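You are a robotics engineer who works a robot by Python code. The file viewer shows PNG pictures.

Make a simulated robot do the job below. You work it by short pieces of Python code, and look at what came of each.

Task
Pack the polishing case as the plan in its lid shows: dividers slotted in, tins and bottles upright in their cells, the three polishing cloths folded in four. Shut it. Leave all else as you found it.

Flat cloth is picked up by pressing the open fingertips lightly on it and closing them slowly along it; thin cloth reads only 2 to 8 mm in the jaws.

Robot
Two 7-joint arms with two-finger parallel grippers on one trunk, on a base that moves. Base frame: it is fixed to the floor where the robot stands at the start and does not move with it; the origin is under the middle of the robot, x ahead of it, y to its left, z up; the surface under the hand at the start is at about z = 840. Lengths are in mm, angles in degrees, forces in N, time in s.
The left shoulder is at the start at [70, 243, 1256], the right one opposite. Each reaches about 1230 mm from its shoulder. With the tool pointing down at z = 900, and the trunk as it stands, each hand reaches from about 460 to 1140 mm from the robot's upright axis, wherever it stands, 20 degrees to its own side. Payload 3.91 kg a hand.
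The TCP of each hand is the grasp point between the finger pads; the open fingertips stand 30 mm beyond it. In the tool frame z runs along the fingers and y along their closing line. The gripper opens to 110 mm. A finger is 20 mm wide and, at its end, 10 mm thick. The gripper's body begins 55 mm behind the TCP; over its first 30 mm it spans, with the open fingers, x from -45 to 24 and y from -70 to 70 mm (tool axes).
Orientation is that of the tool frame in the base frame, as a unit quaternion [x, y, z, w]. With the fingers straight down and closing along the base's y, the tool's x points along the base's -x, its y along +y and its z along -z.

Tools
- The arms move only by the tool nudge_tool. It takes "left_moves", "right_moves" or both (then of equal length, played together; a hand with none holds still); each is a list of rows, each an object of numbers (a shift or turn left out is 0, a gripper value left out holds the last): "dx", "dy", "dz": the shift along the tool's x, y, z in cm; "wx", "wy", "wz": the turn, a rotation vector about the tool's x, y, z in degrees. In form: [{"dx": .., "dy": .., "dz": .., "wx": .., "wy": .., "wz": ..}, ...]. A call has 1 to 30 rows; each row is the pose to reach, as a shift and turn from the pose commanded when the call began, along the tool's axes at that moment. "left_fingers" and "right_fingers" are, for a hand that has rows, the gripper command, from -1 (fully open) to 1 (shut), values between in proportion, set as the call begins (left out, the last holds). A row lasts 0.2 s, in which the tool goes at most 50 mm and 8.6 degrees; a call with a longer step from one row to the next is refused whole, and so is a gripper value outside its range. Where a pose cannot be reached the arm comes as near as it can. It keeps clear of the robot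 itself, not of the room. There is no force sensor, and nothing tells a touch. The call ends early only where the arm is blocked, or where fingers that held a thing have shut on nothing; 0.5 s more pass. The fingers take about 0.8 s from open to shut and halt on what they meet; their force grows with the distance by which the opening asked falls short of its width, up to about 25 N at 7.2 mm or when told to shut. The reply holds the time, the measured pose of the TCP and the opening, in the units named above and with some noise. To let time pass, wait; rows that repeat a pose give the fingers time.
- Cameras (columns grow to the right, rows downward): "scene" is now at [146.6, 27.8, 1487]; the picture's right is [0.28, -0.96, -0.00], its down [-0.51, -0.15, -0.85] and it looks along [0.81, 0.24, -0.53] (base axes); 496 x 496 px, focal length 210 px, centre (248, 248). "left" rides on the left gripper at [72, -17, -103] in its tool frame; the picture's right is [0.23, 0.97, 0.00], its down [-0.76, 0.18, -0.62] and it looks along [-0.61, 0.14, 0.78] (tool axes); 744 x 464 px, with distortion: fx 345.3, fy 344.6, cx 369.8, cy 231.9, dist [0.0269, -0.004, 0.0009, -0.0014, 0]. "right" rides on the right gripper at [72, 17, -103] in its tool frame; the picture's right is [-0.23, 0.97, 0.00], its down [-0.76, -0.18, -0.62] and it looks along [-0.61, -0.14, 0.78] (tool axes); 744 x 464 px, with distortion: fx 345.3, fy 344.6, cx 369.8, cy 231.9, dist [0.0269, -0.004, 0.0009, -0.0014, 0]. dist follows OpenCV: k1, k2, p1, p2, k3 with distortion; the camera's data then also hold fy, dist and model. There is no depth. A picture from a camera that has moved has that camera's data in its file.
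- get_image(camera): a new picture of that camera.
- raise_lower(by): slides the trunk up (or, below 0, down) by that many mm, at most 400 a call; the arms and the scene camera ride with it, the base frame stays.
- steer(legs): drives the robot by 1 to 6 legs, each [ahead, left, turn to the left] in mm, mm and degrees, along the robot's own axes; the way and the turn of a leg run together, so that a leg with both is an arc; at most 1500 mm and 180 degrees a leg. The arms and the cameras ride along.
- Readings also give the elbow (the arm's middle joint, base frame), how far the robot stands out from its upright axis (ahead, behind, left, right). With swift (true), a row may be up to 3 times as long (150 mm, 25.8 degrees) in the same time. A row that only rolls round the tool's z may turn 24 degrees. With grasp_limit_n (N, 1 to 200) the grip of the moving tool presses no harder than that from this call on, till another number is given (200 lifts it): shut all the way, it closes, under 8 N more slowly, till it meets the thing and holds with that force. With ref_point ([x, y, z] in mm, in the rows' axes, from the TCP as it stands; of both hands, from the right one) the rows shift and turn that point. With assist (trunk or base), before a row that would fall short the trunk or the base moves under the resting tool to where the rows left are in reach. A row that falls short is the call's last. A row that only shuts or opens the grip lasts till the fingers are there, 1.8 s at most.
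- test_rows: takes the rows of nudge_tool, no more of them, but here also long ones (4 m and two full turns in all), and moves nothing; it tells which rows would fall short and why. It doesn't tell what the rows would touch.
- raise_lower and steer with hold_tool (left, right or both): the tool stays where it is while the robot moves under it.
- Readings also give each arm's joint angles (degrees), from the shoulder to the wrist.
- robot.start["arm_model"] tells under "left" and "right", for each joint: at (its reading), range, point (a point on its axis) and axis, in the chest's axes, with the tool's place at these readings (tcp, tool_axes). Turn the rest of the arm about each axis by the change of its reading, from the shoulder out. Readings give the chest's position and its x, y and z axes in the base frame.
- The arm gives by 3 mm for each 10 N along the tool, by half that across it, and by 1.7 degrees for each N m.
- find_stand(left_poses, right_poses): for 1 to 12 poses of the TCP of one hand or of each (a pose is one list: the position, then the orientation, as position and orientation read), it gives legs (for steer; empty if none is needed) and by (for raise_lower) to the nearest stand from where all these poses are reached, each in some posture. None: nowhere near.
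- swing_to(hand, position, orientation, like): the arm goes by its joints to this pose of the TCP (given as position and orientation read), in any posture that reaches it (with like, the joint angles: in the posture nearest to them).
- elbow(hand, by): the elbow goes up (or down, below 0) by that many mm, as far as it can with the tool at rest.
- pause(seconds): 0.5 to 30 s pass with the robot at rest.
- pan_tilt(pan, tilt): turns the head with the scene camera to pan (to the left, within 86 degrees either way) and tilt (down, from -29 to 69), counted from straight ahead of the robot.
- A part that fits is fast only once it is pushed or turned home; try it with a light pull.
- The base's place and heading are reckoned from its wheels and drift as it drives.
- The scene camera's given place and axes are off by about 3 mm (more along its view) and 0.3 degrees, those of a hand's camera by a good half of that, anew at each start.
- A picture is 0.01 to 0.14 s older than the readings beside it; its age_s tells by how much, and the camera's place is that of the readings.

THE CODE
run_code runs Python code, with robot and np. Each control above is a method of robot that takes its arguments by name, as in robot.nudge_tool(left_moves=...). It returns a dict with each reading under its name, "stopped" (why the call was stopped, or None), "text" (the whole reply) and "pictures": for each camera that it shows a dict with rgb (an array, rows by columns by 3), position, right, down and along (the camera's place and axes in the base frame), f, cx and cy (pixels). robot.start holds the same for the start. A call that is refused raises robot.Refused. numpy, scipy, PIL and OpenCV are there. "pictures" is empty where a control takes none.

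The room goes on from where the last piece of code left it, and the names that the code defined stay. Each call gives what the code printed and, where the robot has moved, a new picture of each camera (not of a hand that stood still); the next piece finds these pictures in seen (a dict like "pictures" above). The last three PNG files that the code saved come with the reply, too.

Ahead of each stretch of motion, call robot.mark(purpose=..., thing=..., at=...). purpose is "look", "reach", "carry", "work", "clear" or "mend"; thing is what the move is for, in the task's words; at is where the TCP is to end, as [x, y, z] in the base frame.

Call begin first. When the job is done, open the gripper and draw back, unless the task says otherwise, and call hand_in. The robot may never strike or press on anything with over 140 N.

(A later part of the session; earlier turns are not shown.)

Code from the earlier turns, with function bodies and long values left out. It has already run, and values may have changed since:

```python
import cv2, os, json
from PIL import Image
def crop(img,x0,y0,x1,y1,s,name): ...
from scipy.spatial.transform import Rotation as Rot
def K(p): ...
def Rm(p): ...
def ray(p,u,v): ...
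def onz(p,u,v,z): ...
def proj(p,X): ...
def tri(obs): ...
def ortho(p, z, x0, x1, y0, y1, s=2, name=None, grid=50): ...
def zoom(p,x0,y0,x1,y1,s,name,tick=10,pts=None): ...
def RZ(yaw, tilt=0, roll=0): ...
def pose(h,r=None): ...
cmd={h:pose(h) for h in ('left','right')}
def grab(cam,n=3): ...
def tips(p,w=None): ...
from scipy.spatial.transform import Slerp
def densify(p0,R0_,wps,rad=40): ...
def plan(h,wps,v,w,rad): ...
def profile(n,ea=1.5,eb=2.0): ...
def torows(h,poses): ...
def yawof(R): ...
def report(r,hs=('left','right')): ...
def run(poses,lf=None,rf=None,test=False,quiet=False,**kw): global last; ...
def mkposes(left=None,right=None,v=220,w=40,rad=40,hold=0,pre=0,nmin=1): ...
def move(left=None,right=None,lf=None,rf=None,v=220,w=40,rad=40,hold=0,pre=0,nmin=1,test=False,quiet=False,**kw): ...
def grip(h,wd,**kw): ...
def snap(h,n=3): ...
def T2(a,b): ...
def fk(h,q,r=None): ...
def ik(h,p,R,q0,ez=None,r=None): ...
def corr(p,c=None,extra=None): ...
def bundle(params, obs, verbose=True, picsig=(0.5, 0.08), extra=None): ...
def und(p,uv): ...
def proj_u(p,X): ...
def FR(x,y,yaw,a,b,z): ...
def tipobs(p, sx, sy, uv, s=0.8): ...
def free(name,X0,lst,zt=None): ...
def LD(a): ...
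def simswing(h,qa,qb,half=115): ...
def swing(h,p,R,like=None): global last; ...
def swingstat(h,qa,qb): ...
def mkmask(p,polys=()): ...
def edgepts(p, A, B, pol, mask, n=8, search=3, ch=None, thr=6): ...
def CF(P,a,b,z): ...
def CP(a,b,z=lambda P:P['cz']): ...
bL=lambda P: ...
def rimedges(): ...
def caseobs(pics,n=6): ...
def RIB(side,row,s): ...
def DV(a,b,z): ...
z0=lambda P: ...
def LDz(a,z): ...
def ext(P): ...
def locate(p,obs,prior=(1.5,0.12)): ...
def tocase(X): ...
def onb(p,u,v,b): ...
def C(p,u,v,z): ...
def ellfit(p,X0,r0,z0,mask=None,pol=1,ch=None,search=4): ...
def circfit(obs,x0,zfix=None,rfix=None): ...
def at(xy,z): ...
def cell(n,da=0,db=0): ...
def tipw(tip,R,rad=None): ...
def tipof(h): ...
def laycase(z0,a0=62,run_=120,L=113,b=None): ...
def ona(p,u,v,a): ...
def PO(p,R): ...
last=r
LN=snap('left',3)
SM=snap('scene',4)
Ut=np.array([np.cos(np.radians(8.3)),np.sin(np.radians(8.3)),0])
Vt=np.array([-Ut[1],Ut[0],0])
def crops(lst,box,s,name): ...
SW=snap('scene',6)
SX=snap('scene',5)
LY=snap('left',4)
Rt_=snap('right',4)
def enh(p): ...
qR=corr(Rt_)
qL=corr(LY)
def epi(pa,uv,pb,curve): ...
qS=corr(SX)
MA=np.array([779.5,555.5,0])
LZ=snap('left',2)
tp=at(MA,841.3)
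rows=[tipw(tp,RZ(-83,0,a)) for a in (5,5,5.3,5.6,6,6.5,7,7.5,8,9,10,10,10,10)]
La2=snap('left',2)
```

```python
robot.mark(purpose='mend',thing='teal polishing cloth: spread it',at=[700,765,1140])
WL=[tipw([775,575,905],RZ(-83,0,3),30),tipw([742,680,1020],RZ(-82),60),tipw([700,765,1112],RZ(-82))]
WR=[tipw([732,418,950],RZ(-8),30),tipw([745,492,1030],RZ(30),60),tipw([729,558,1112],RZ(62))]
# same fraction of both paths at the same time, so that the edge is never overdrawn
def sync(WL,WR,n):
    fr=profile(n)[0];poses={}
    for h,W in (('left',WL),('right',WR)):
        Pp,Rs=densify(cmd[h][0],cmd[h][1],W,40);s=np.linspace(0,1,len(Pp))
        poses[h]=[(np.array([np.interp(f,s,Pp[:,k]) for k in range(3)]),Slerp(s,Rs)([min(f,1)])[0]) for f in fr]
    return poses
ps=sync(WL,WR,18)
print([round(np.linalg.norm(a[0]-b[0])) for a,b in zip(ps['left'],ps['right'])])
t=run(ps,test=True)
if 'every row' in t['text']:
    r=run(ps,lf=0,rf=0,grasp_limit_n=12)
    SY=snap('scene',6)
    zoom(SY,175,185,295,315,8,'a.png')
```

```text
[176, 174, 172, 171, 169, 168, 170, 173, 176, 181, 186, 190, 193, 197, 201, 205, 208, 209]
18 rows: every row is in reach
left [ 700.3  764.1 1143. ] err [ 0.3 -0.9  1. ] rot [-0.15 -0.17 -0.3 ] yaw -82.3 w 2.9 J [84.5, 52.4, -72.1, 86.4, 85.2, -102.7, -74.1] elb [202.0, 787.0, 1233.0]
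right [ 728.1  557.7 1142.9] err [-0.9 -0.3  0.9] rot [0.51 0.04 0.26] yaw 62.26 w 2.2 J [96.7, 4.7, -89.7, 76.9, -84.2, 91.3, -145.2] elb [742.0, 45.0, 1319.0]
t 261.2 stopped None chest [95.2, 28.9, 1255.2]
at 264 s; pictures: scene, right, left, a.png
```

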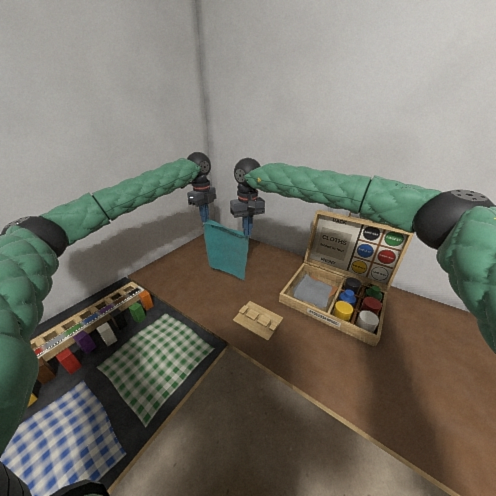

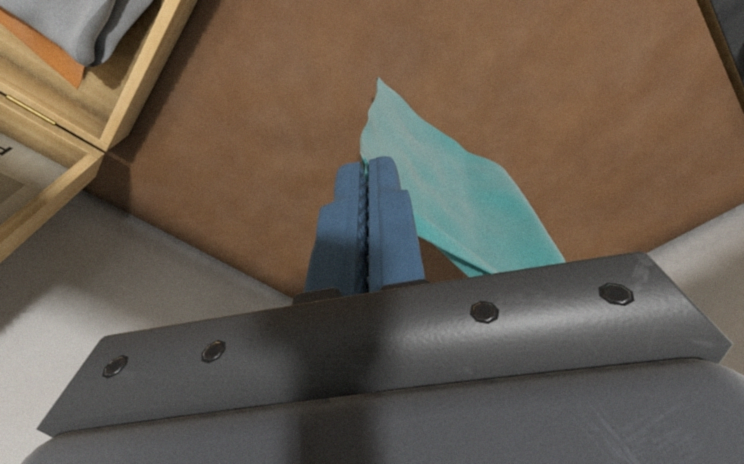

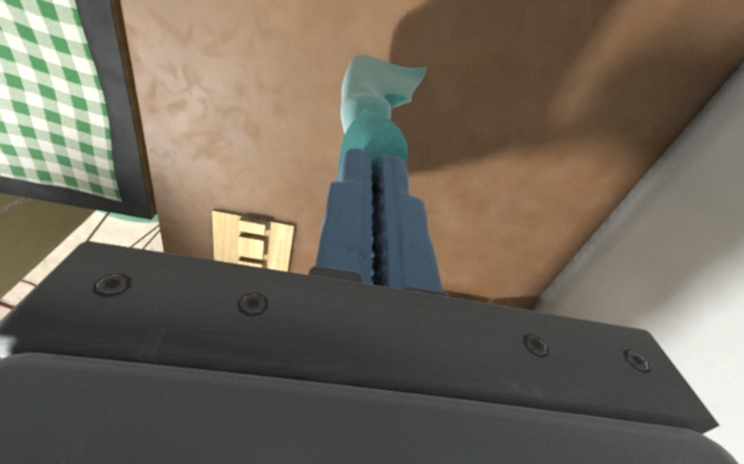

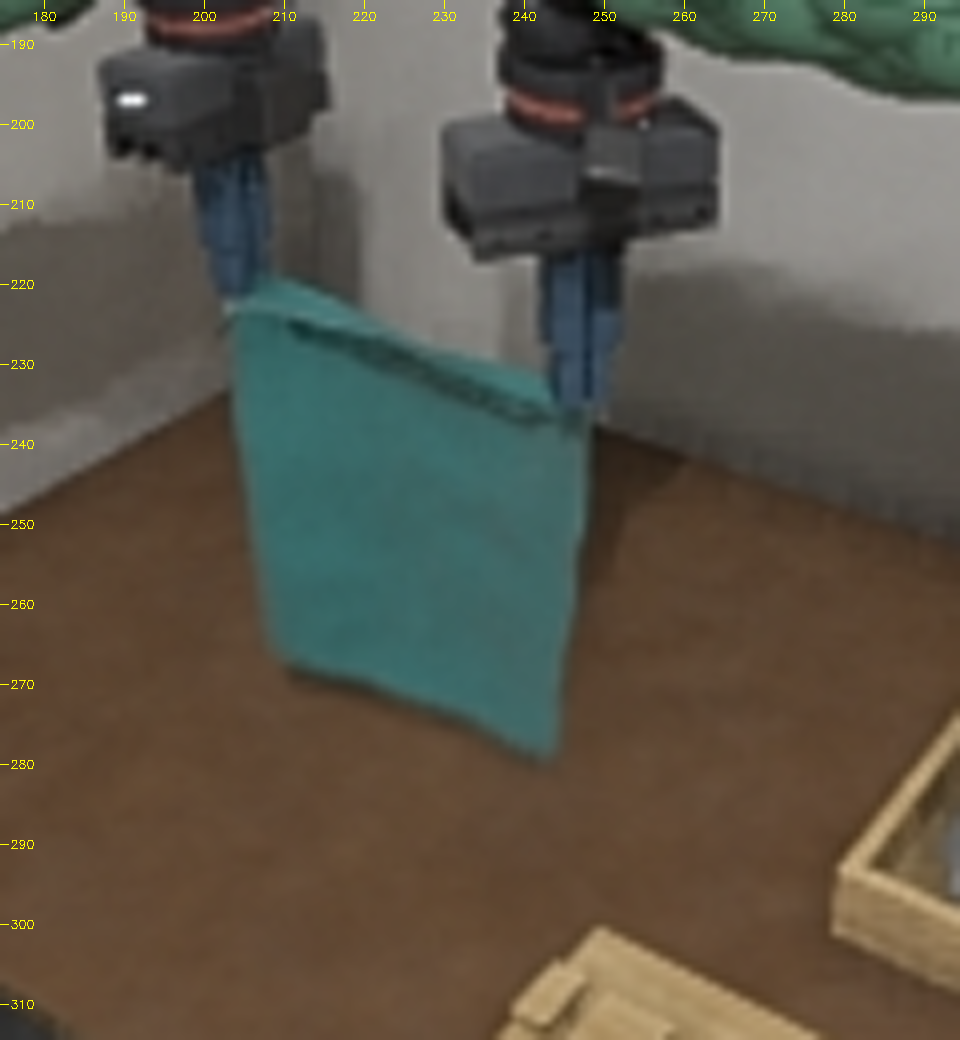

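```python
def lean(R,a): return Rot.from_rotvec(Vt*a,degrees=True)*R
ctr=np.array([560,668,0.])
def both(s,z,a):
    c=at(ctr+s*Ut,z);return tipw(c+106*Vt,lean(RZ(-82),a),30),tipw(c-106*Vt,lean(RZ(62),a),30)
Ws=[both(275,1118,0),both(262,1075,0),both(60,885,-12),both(0,850,-15)]
WL=[w[0] for w in Ws];WR=[w[1] for w in Ws]
robot.mark(purpose='mend',thing='teal polishing cloth: lay it flat',at=list(WL[-1][0]))
t=move(left=WL,right=WR,test=True,v=120)
if 'every row' in t['text']:
    r=move(left=WL,right=WR,v=120)
    SZ=snap('scene',5)
    zoom(SZ,160,230,290,340,8,'a.png')
```

```text
23 rows: every row is in reach
left [538.1 771.5 878.8] err [ 1.1 -0.3 -0.2] rot [ 0.02  0.01 -0.06] yaw -82.08 w 2.9 J [60.8, 72.8, -75.5, 107.0, 72.2, -65.2, -70.7] elb [-6.0, 800.0, 1170.0]
right [567.1 563.2 880.3] err [-0.5  1.2  1.3] rot [-0.01  0.06  0.18] yaw 61.24 w 2.2 J [86.2, -2.9, -106.0, 90.1, -108.8, 79.5, -119.9] elb [711.0, 108.0, 1210.0]
t 269.6 stopped None chest [92.1, 29.5, 1255.8]
at 270 s; pictures: scene, right, left, a.png
```

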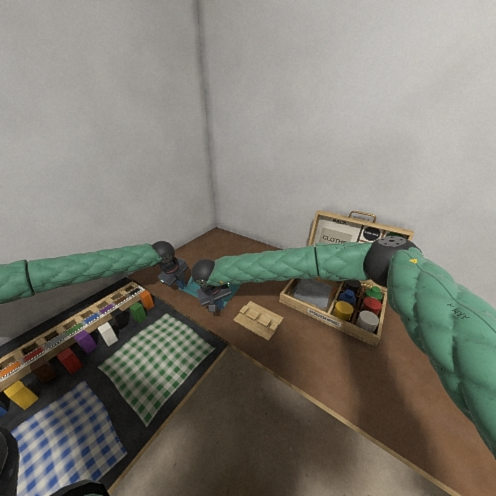

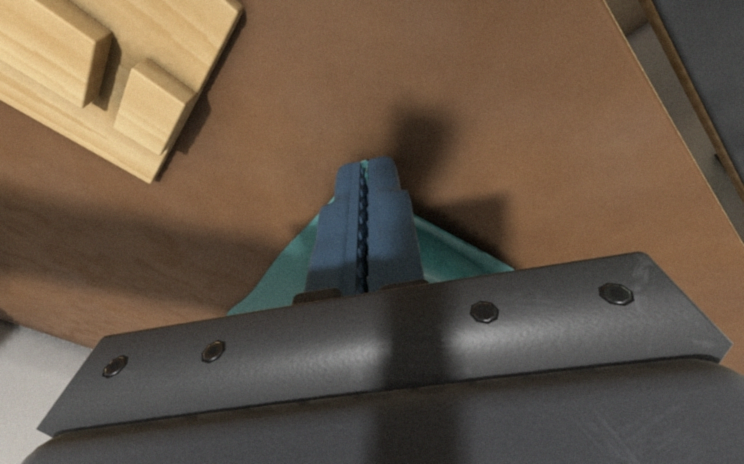

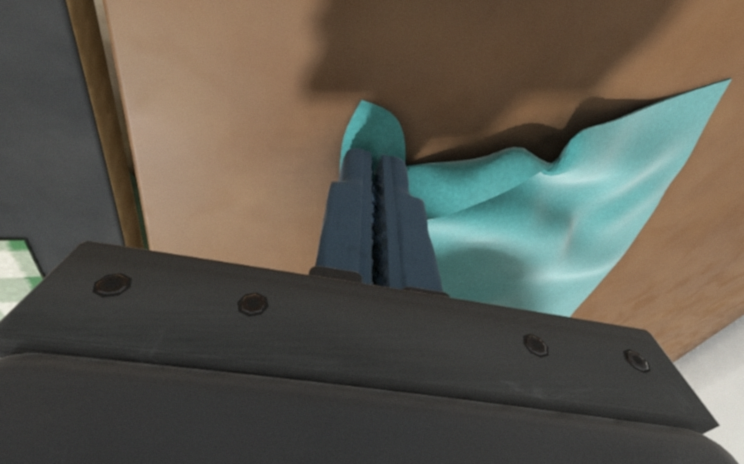

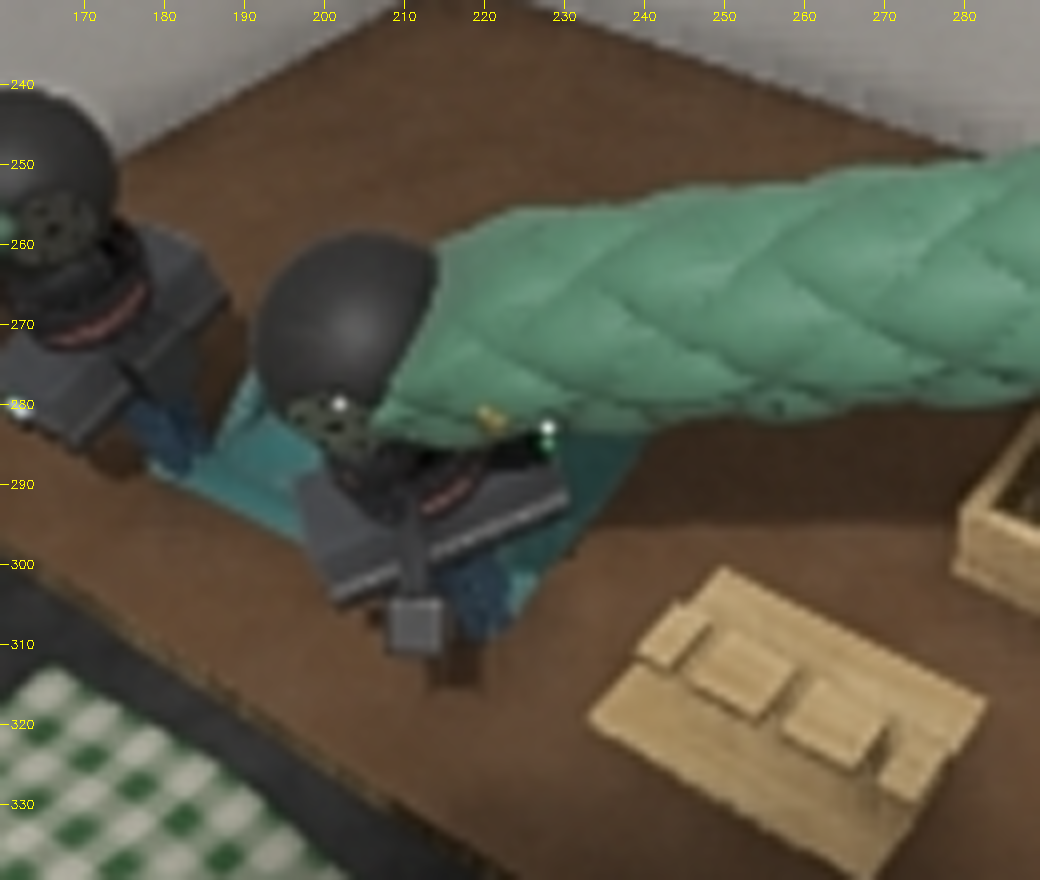

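```python
import inspect
print(cmd)
p=snap('scene',1)
```

```text
{'left': (array([537.0149991 , 771.76886962, 878.97777479]), Rotation.from_matrix(array([[-0.13934964,  0.95655126,  0.25610812],
                            [ 0.99024231,  0.13425435,  0.03736213],
                            [ 0.00135517,  0.2588155 , -0.96592583]]))), 'right': (array([567.61851371, 561.98940234, 878.97777479]), Rotation.from_matrix(array([[-0.44951049, -0.85577389,  0.25610812],
                            [-0.88003559,  0.47343578,  0.03736213],
                            [-0.15322429, -0.20858959, -0.96592583]])))}
at 270 s; pictures: none, as the robot has not moved
```

```python
p=snap('scene',3)
Image.fromarray(cv2.resize(p['rgb'],None,fx=2,fy=2,interpolation=cv2.INTER_CUBIC)).save('s.png')
pl=snap('left',2);pr=snap('right',2)
Image.fromarray(np.vstack([pl['rgb'],pr['rgb']])).save('h.png')
ortho(corr(p),841.5,450,900,450,900,2,'o.png',50)
print(last['text'])
```

```text
clock: 269.6
left_position: [538.1, 771.5, 878.8]
left_orientation: [0.651, 0.748, 0.099, 0.085]
left_gripper_width: 2.9
left_joint angles: [60.8, 72.8, -75.5, 107.0, 72.2, -65.2, -70.7]
left_elbow: [-6.0, 800.0, 1170.0]
right_position: [567.1, 563.2, 880.3]
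right_orientation: [-0.512, 0.849, -0.05, 0.12]
right_gripper_width: 2.2
right_joint angles: [86.2, -2.9, -106.0, 90.1, -108.8, 79.5, -119.9]
right_elbow: [711.0, 108.0, 1210.0]
left joints allow a turn about the tool's z of: [100.0, -240.0]
right joints allow a turn about the tool's z of: [320.0, -50.0]
trunk travel left (down, up): [-701.0, 239.0]
robot x, y, heading: [82.3, 16.9, 24.6]
stands out: [770.0, 270.0, 840.0, 310.0]
chest position: [92.1, 29.5, 1255.8]
chest axes: [[0.9089, 0.4169, -0.0091], [-0.417, 0.9089, -0.0057], [0.0059, 0.009, 0.9999]]
head pan, tilt: [16.3, 31.6]
at 270 s; pictures: s.png, h.png, o.png
```

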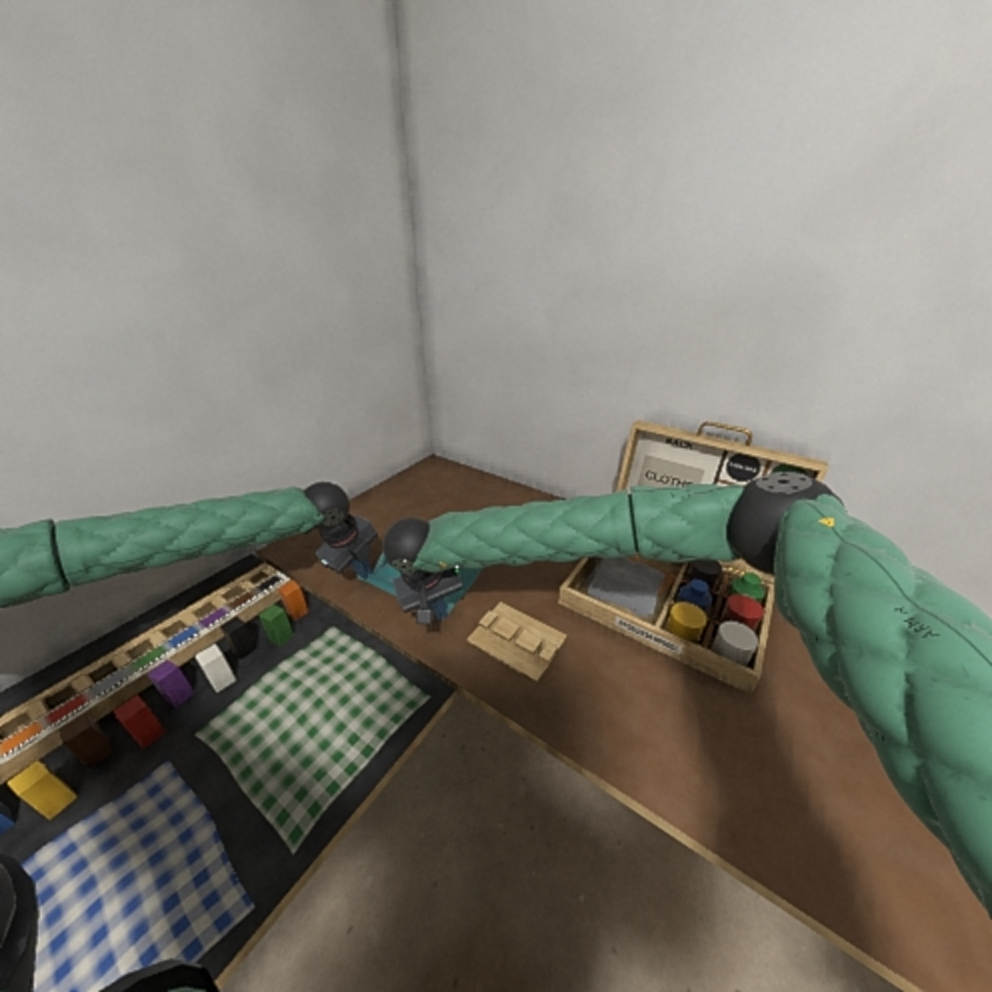

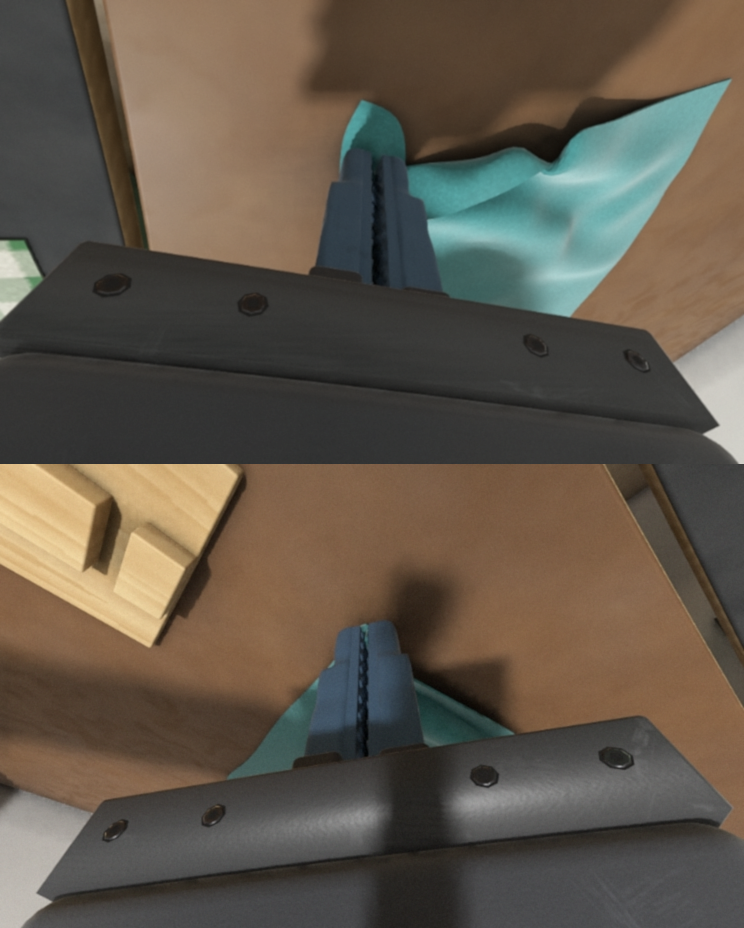

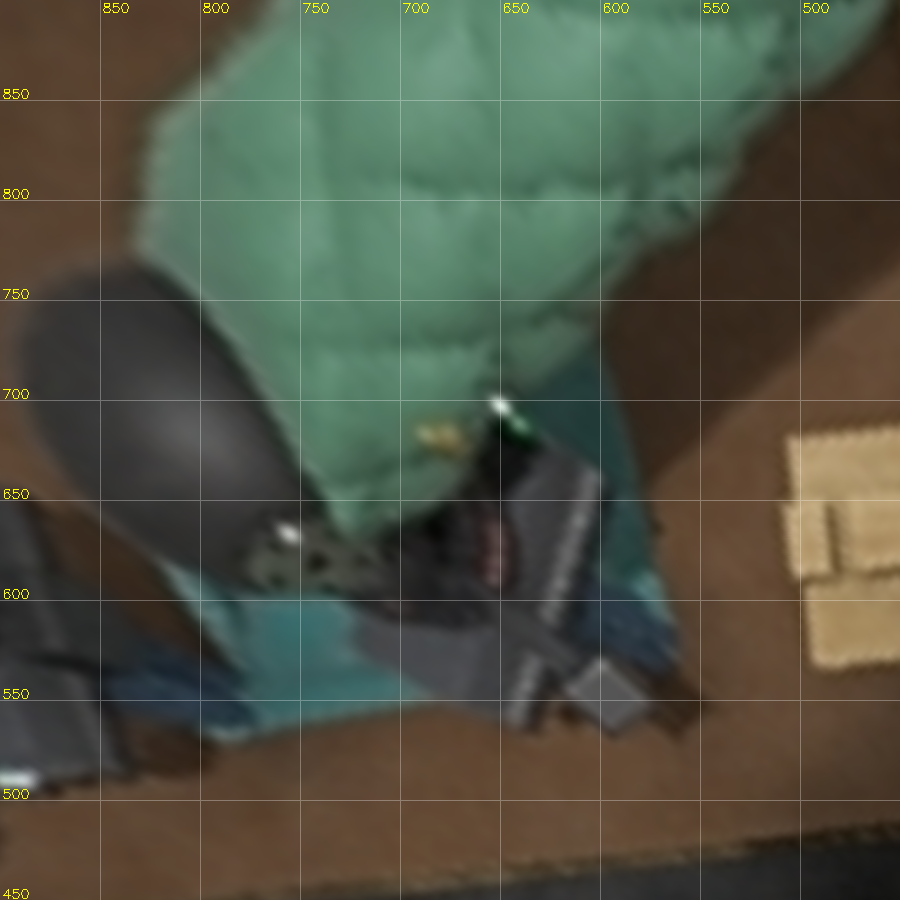

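```python
ortho(corr(pl),842,480,860,620,900,3,'o.png',50)
zoom(pl,300,40,744,330,2,'z.png',20)
ortho(corr(pr),842,480,760,480,700,3,'o2.png',50)
```

```text
at 270 s; pictures: o.png, z.png, o2.png
```

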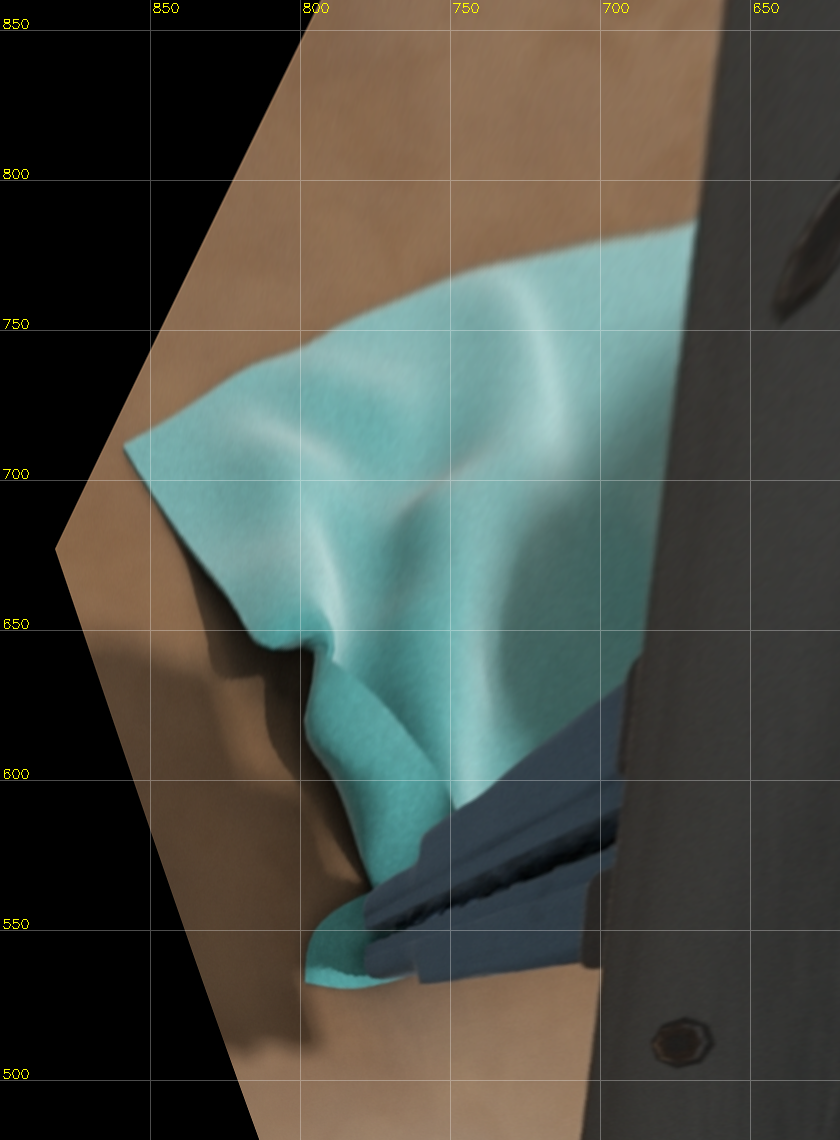

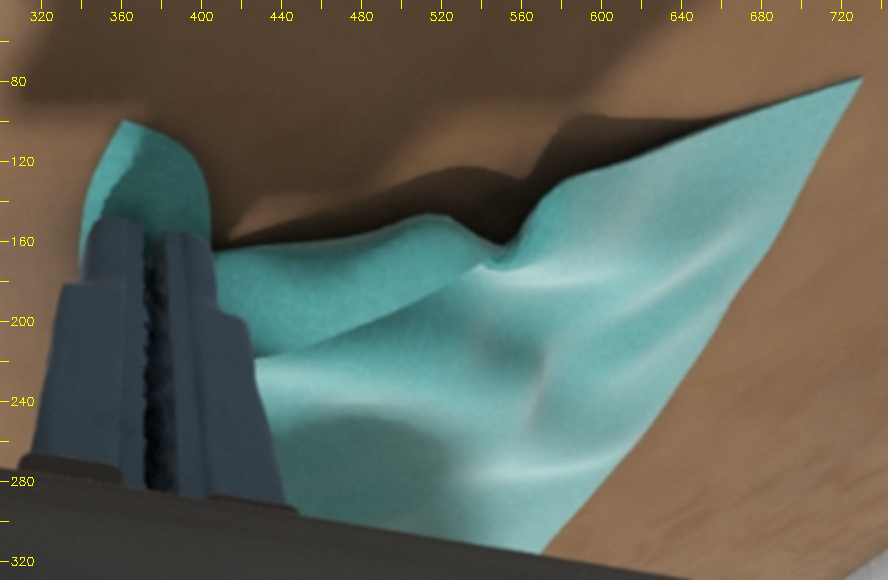

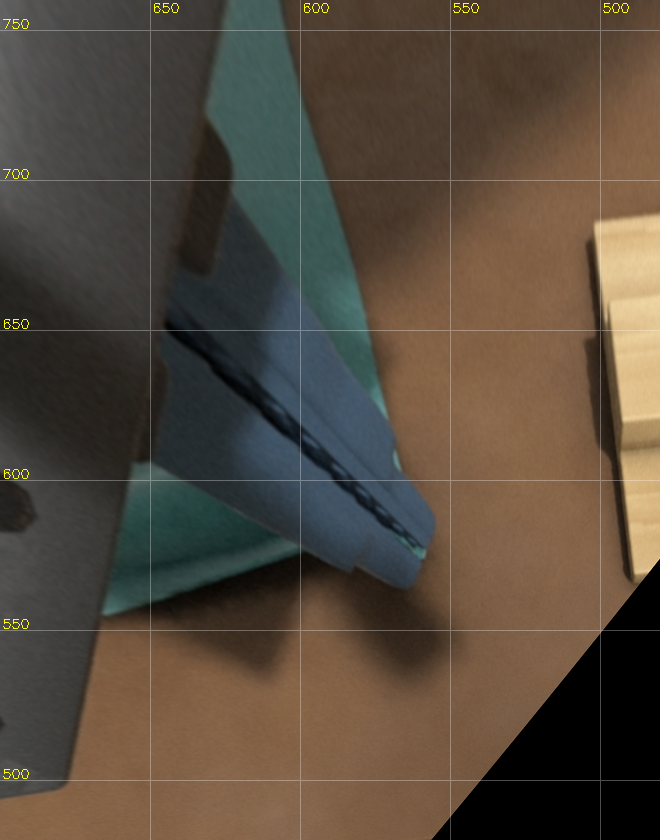

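```python
ortho(corr(SM),841.5,450,900,450,900,2,'o.png',50)
ortho(corr(LN),841.5,450,900,450,900,2,'o2.png',50)
```

```text
at 270 s; pictures: o.png, o2.png
```

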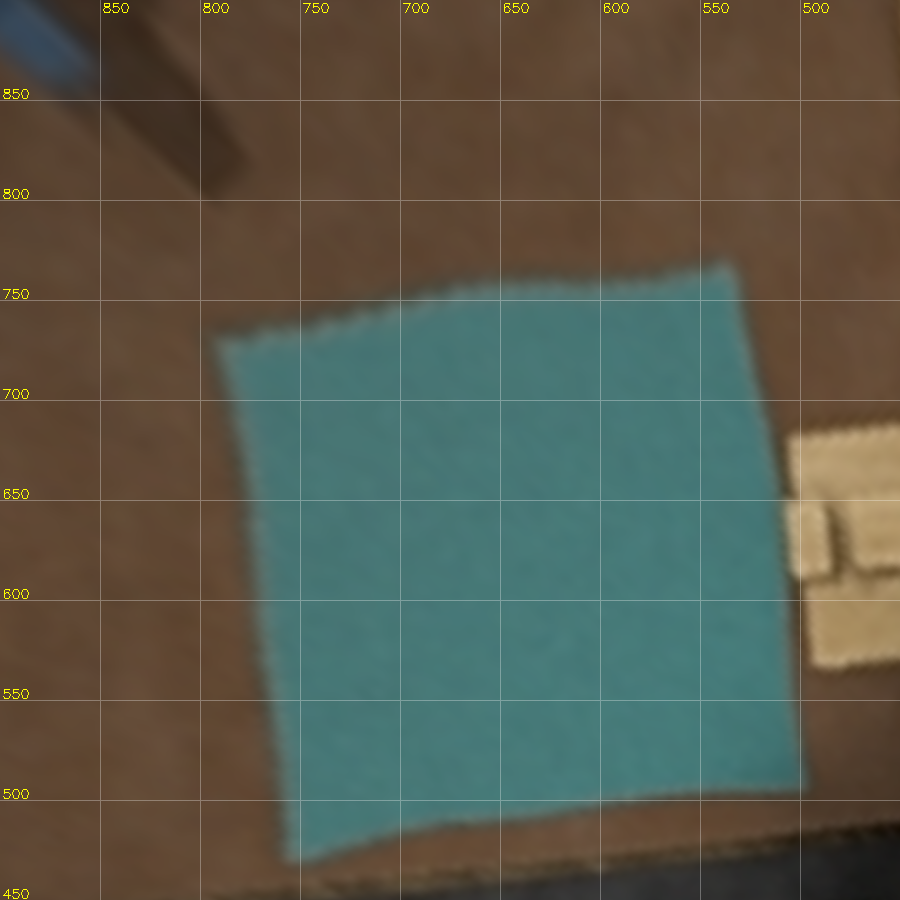

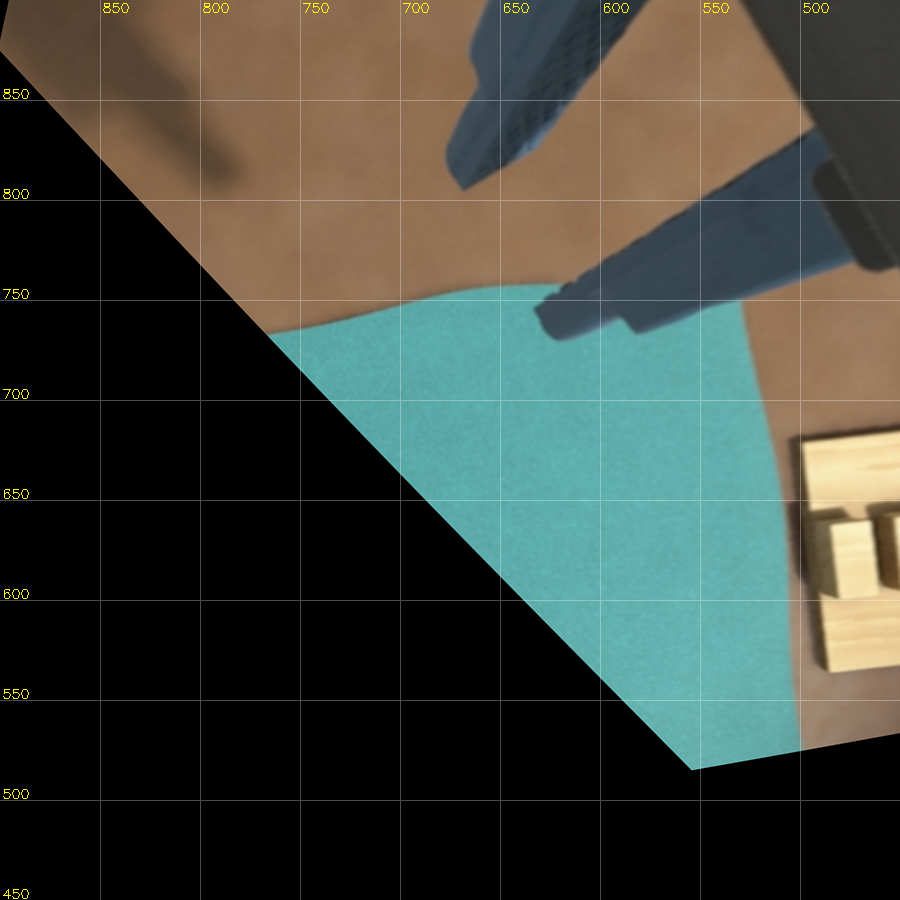

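```python
tipL=tipof('left');print(tipL)
Rn_=lean(RZ(-42),-15)
print(Rn_.apply([0,0,1.]),cmd['left'][1].apply([0,0,1.]))
tgt=np.array([502,763,852.])
W=[tipw(tgt,Rn_)]
move(left=W,v=70,w=40,test=True)
```

```text
[544.69824269 772.88973364 850.        ]
[ 0.25610812  0.03736213 -0.96592583] [ 0.25610812  0.03736213 -0.96592583]
7 rows: every row is in reach
at 270 s; pictures: scene
```

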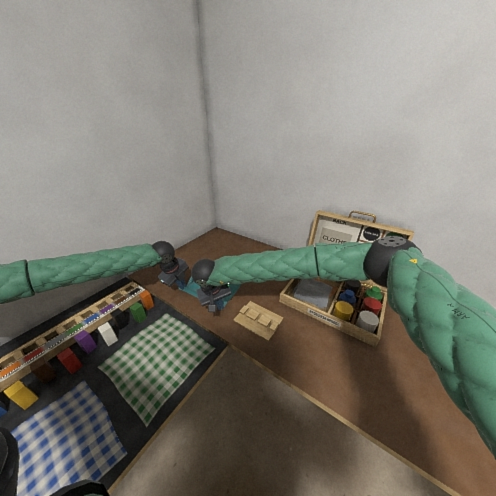

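```python
robot.mark(purpose="mend",thing="teal polishing cloth",at=[float(x) for x in W[0][0]])
r=move(left=W,v=70,w=40)
pl=snap('left',2)
ortho(corr(pl),842,440,860,620,920,2.5,'o.png',50)
```

```text
left [495.3 761.1 880.5] err [ 1.  -0.8 -0.5] rot [ 0.05  0.09 -0.05] yaw -41.09 w 2.9 J [56.8, 77.0, -72.8, 111.9, 71.6, -64.3, -29.9] elb [-45.0, 796.0, 1180.0]
t 271.4 stopped None chest [91.7, 29.3, 1255.8]
at 271 s; pictures: scene, left, o.png
```

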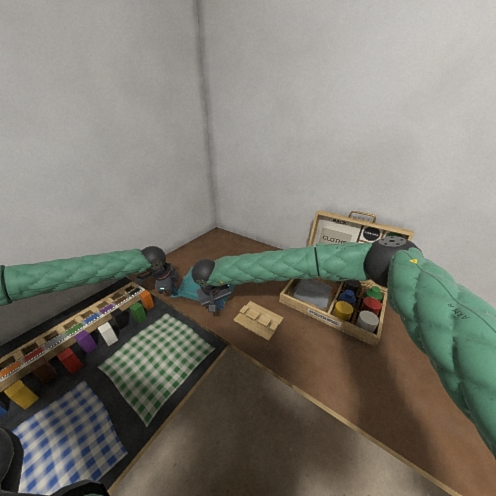

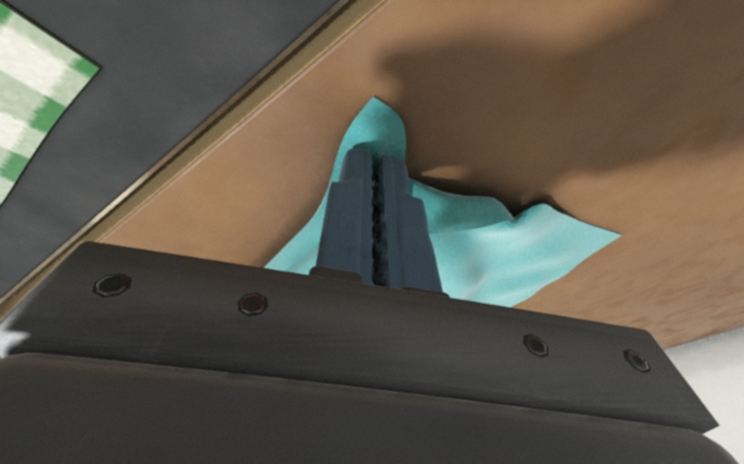

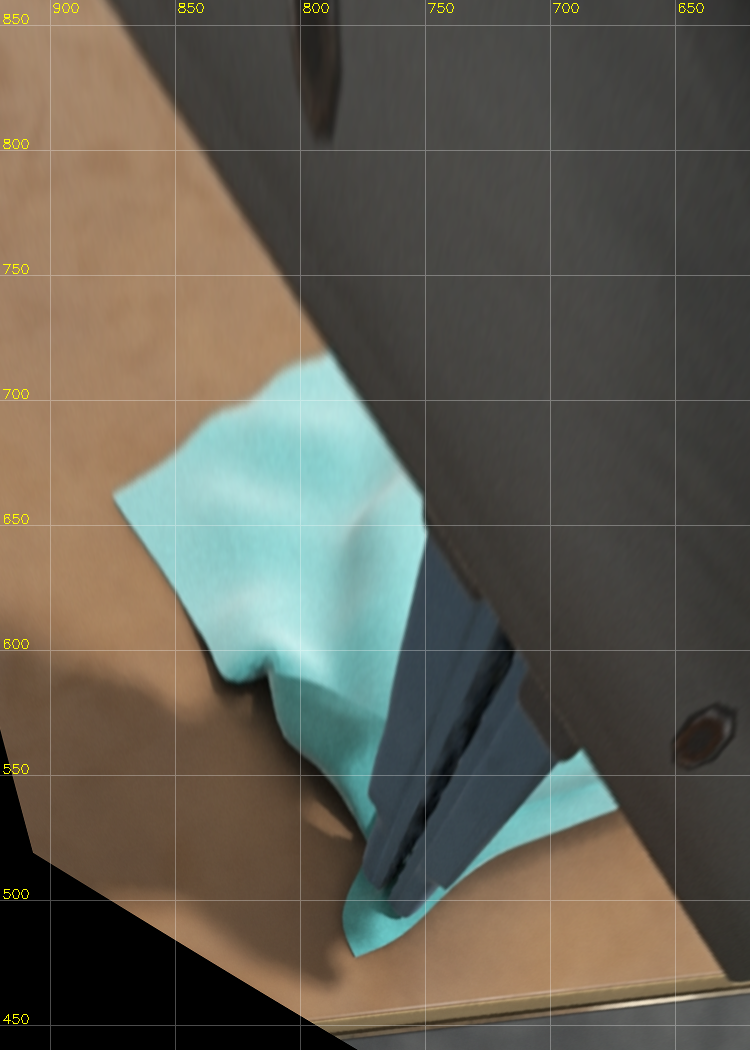

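```python
pl=snap('left',5)
a=pl['rgb'][80:320,300:640].astype(float)
a=np.clip((a-30)*1.25,0,255).astype(np.uint8)
Image.fromarray(cv2.resize(a,None,fx=3.5,fy=3.5,interpolation=cv2.INTER_CUBIC)).save('z.png')
p=snap('scene',5)
zoom(p,130,240,260,330,8,'z2.png',10)
```

```text
at 271 s; pictures: z.png, z2.png
```

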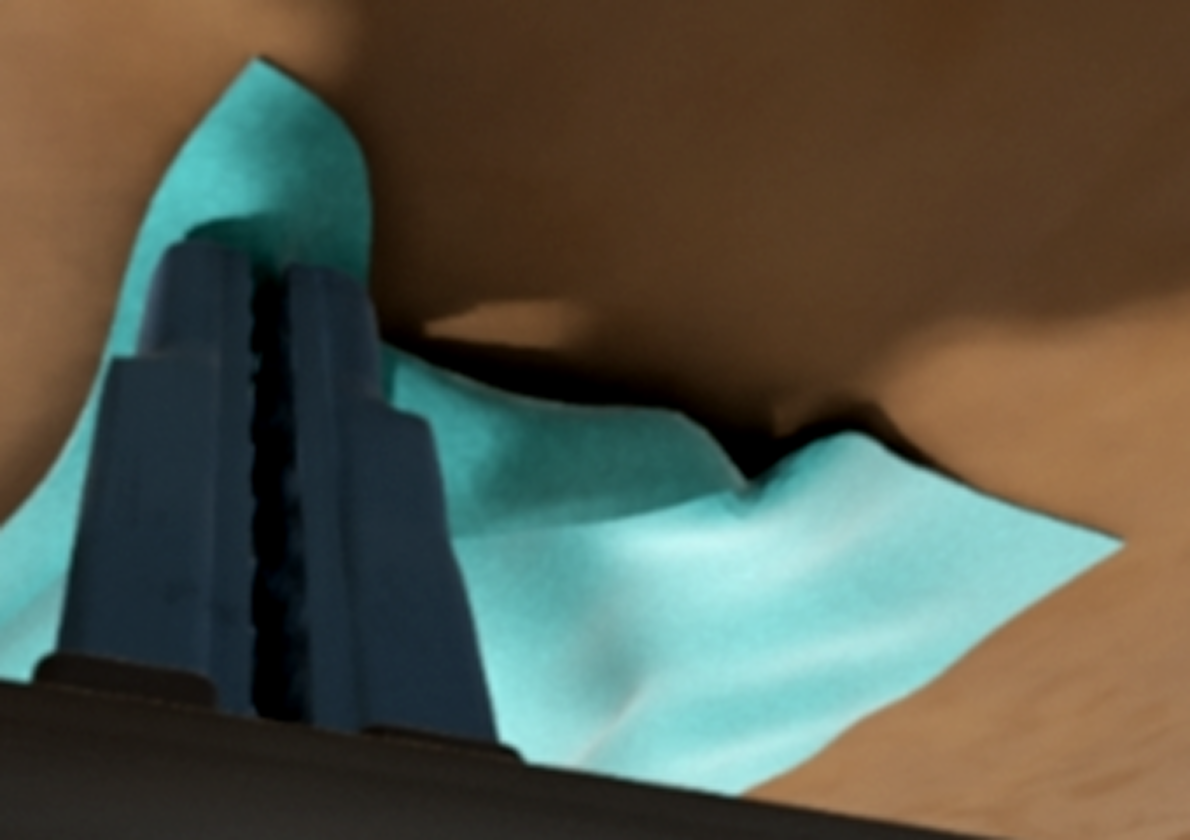

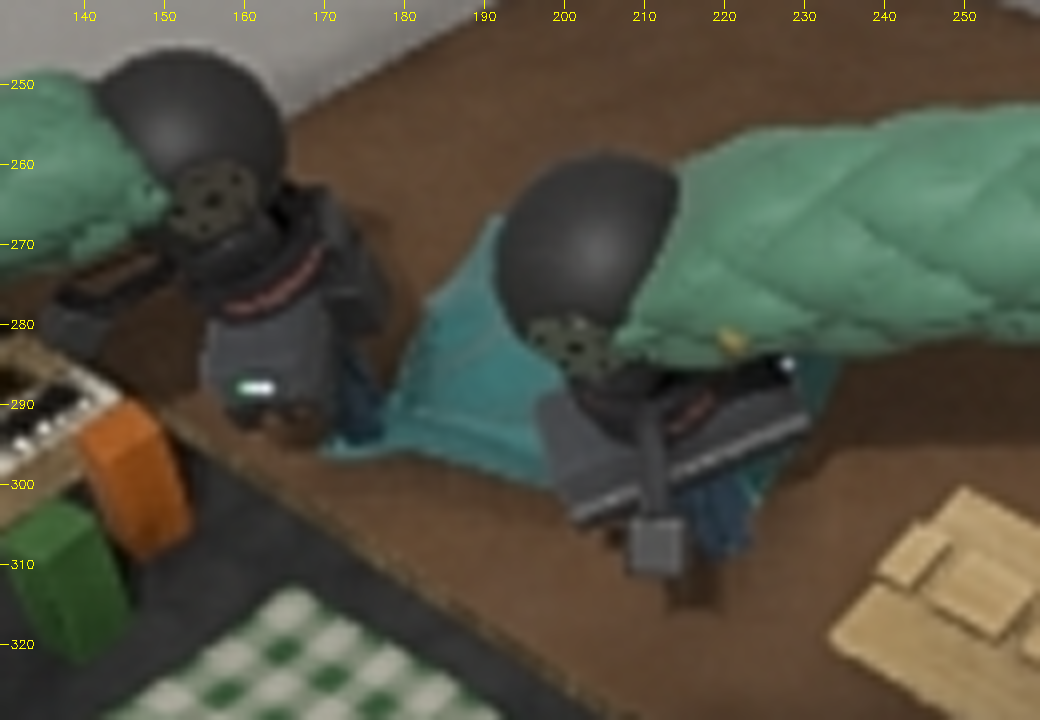

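```python
ims=[cv2.resize(q['rgb'][150:340,110:300],None,fx=3,fy=3,interpolation=cv2.INTER_CUBIC) for q in (SW,SX,SY,SZ)]
Image.fromarray(np.vstack([np.hstack(ims[:2]),np.hstack(ims[2:])])).save('z.png')
Image.fromarray(np.vstack([LZ['rgb'],La2['rgb']])).save('z2.png')
pr=snap('right',2)
Image.fromarray(pr['rgb']).save('z3.png')
```

```text
at 271 s; pictures: z.png, z2.png, z3.png
```

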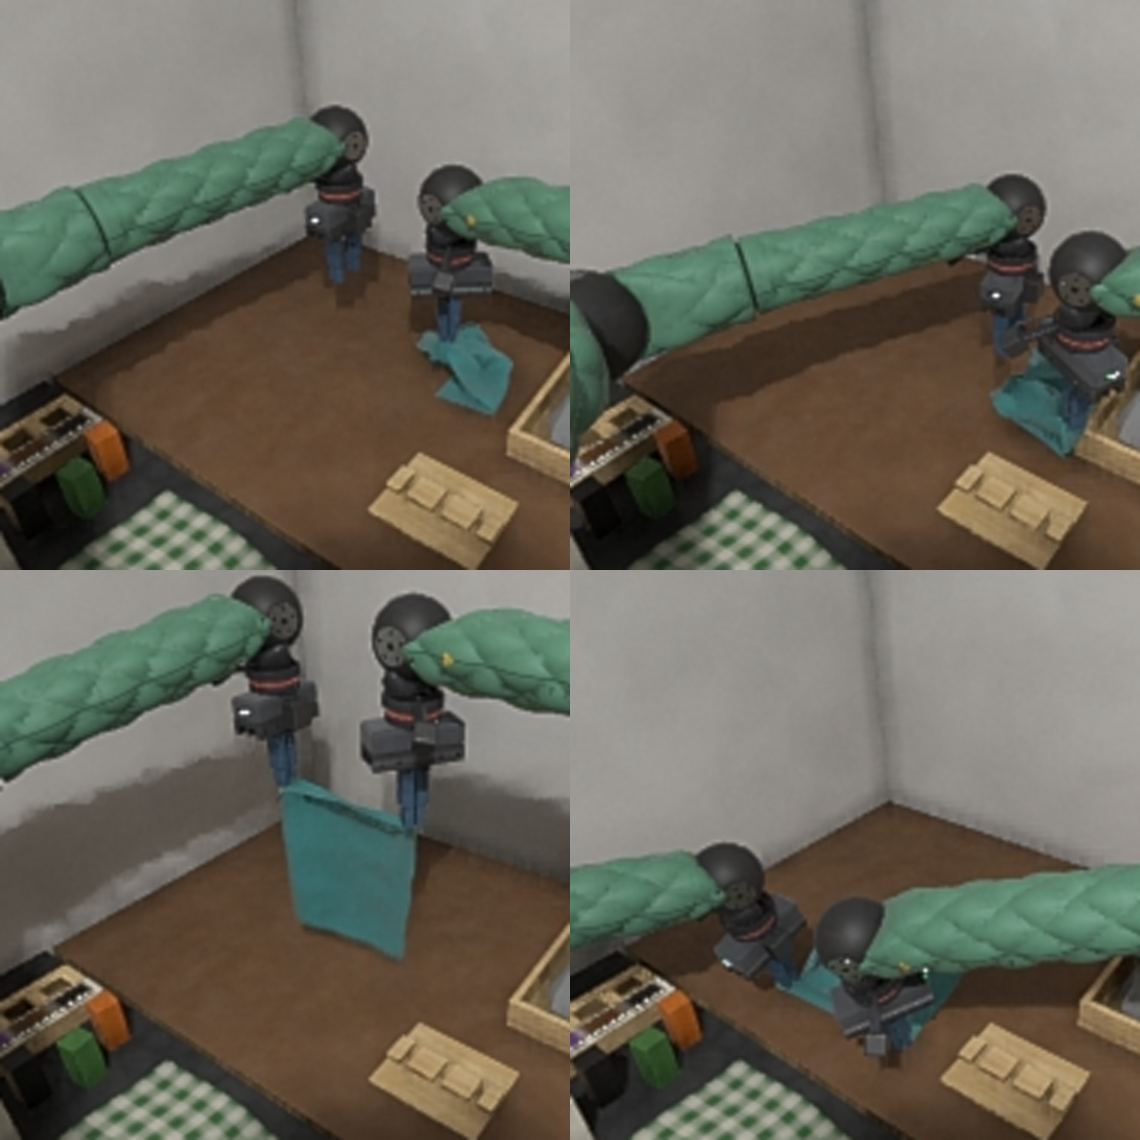

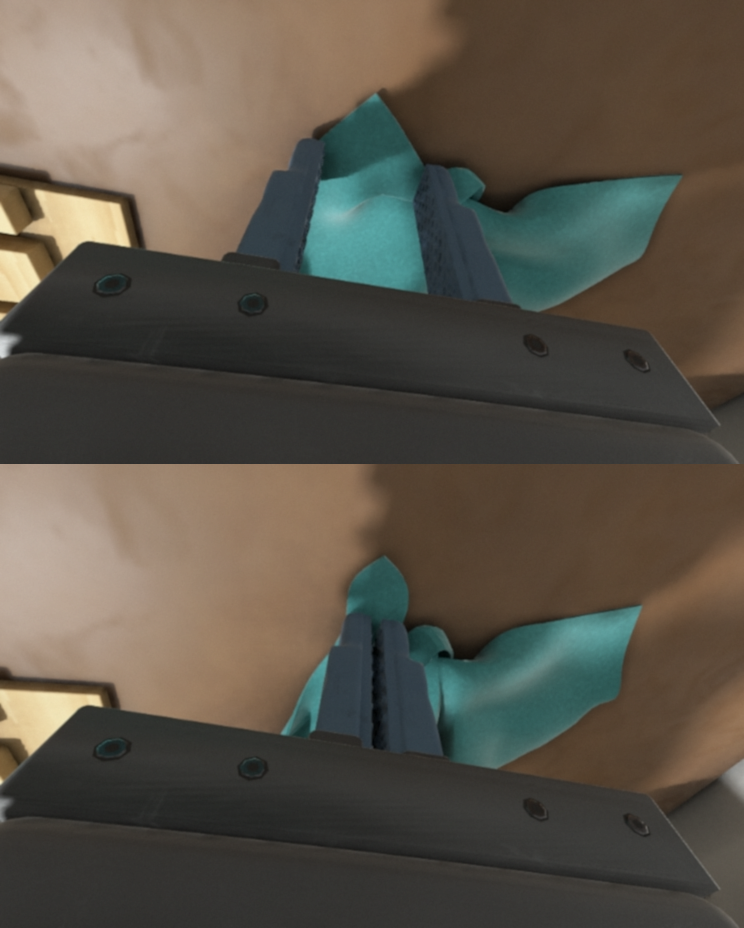

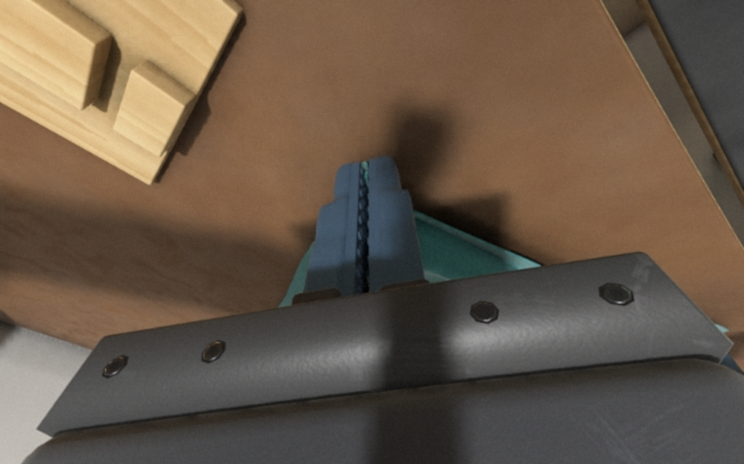

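```python
WL=[(cmd['left'][0]+[0,0,45],cmd['left'][1],25),(np.array([578,800,1060.]),RZ(-63))]
WR=[(cmd['right'][0]+[0,0,45],cmd['right'][1],25),(np.array([672,615,1060.]),RZ(-63))]
move(left=WL,right=WR,v=200,w=70,test=True)
```

```text
12 rows: every row is in reach
at 271 s; pictures: scene
```

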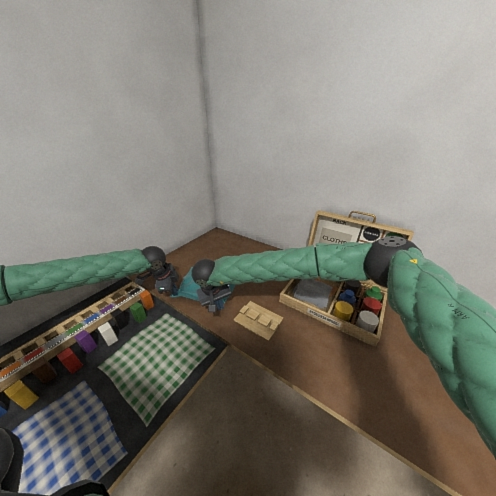

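```python
robot.mark(purpose="clear",thing="teal polishing cloth",at=[578,800,1060])
r=run({h:[cmd[h]] for h in ('left','right')},lf=30,rf=30,grasp_limit_n=200)
r=move(left=WL,right=WR,v=200,w=40)
pl=snap('left',3);pr=snap('right',3);p=snap('scene',3)
ortho(corr(pl),842,440,860,520,920,2.3,'o.png',50)
ortho(corr(p),842,440,860,520,920,2.3,'o2.png',50)
```

```text
left [494.7 761.5 881.5] err [ 0.4 -0.4  0.5] rot [-0.09  0.03 -0.07] yaw -41.08 w 29.9 J [56.8, 77.1, -72.7, 111.9, 71.8, -64.3, -30.0] elb [-46.0, 796.0, 1181.0]
right [567.4 562.6 879.7] err [-0.2  0.6  0.7] rot [0.14 0.28 0.05] yaw 61.1 w 30.2 J [86.1, -2.8, -106.0, 90.1, -108.8, 79.3, -120.0] elb [711.0, 107.0, 1210.0]
t 273.2 stopped None chest [91.7, 29.3, 1255.8]
left [ 577.9  799.2 1060.4] err [-0.1 -0.8  0.4] rot [ 0.1  -0.06  0.23] yaw -62.77 w 29.9 J [75.0, 65.9, -70.0, 98.4, 84.2, -96.7, -56.4] elb [72.0, 807.0, 1204.0]
right [ 671.3  614.6 1060.4] err [-0.7 -0.4  0.4] rot [ 0.26 -0.02 -0.03] yaw -63.03 w 30.2 J [88.6, -2.3, -87.7, 73.4, -92.6, 91.3, -16.8] elb [715.0, 105.0, 1245.0]
t 277.5 stopped None chest [93.6, 29.7, 1256.0]
at 277 s; pictures: scene, right, left, o.png, o2.png
```

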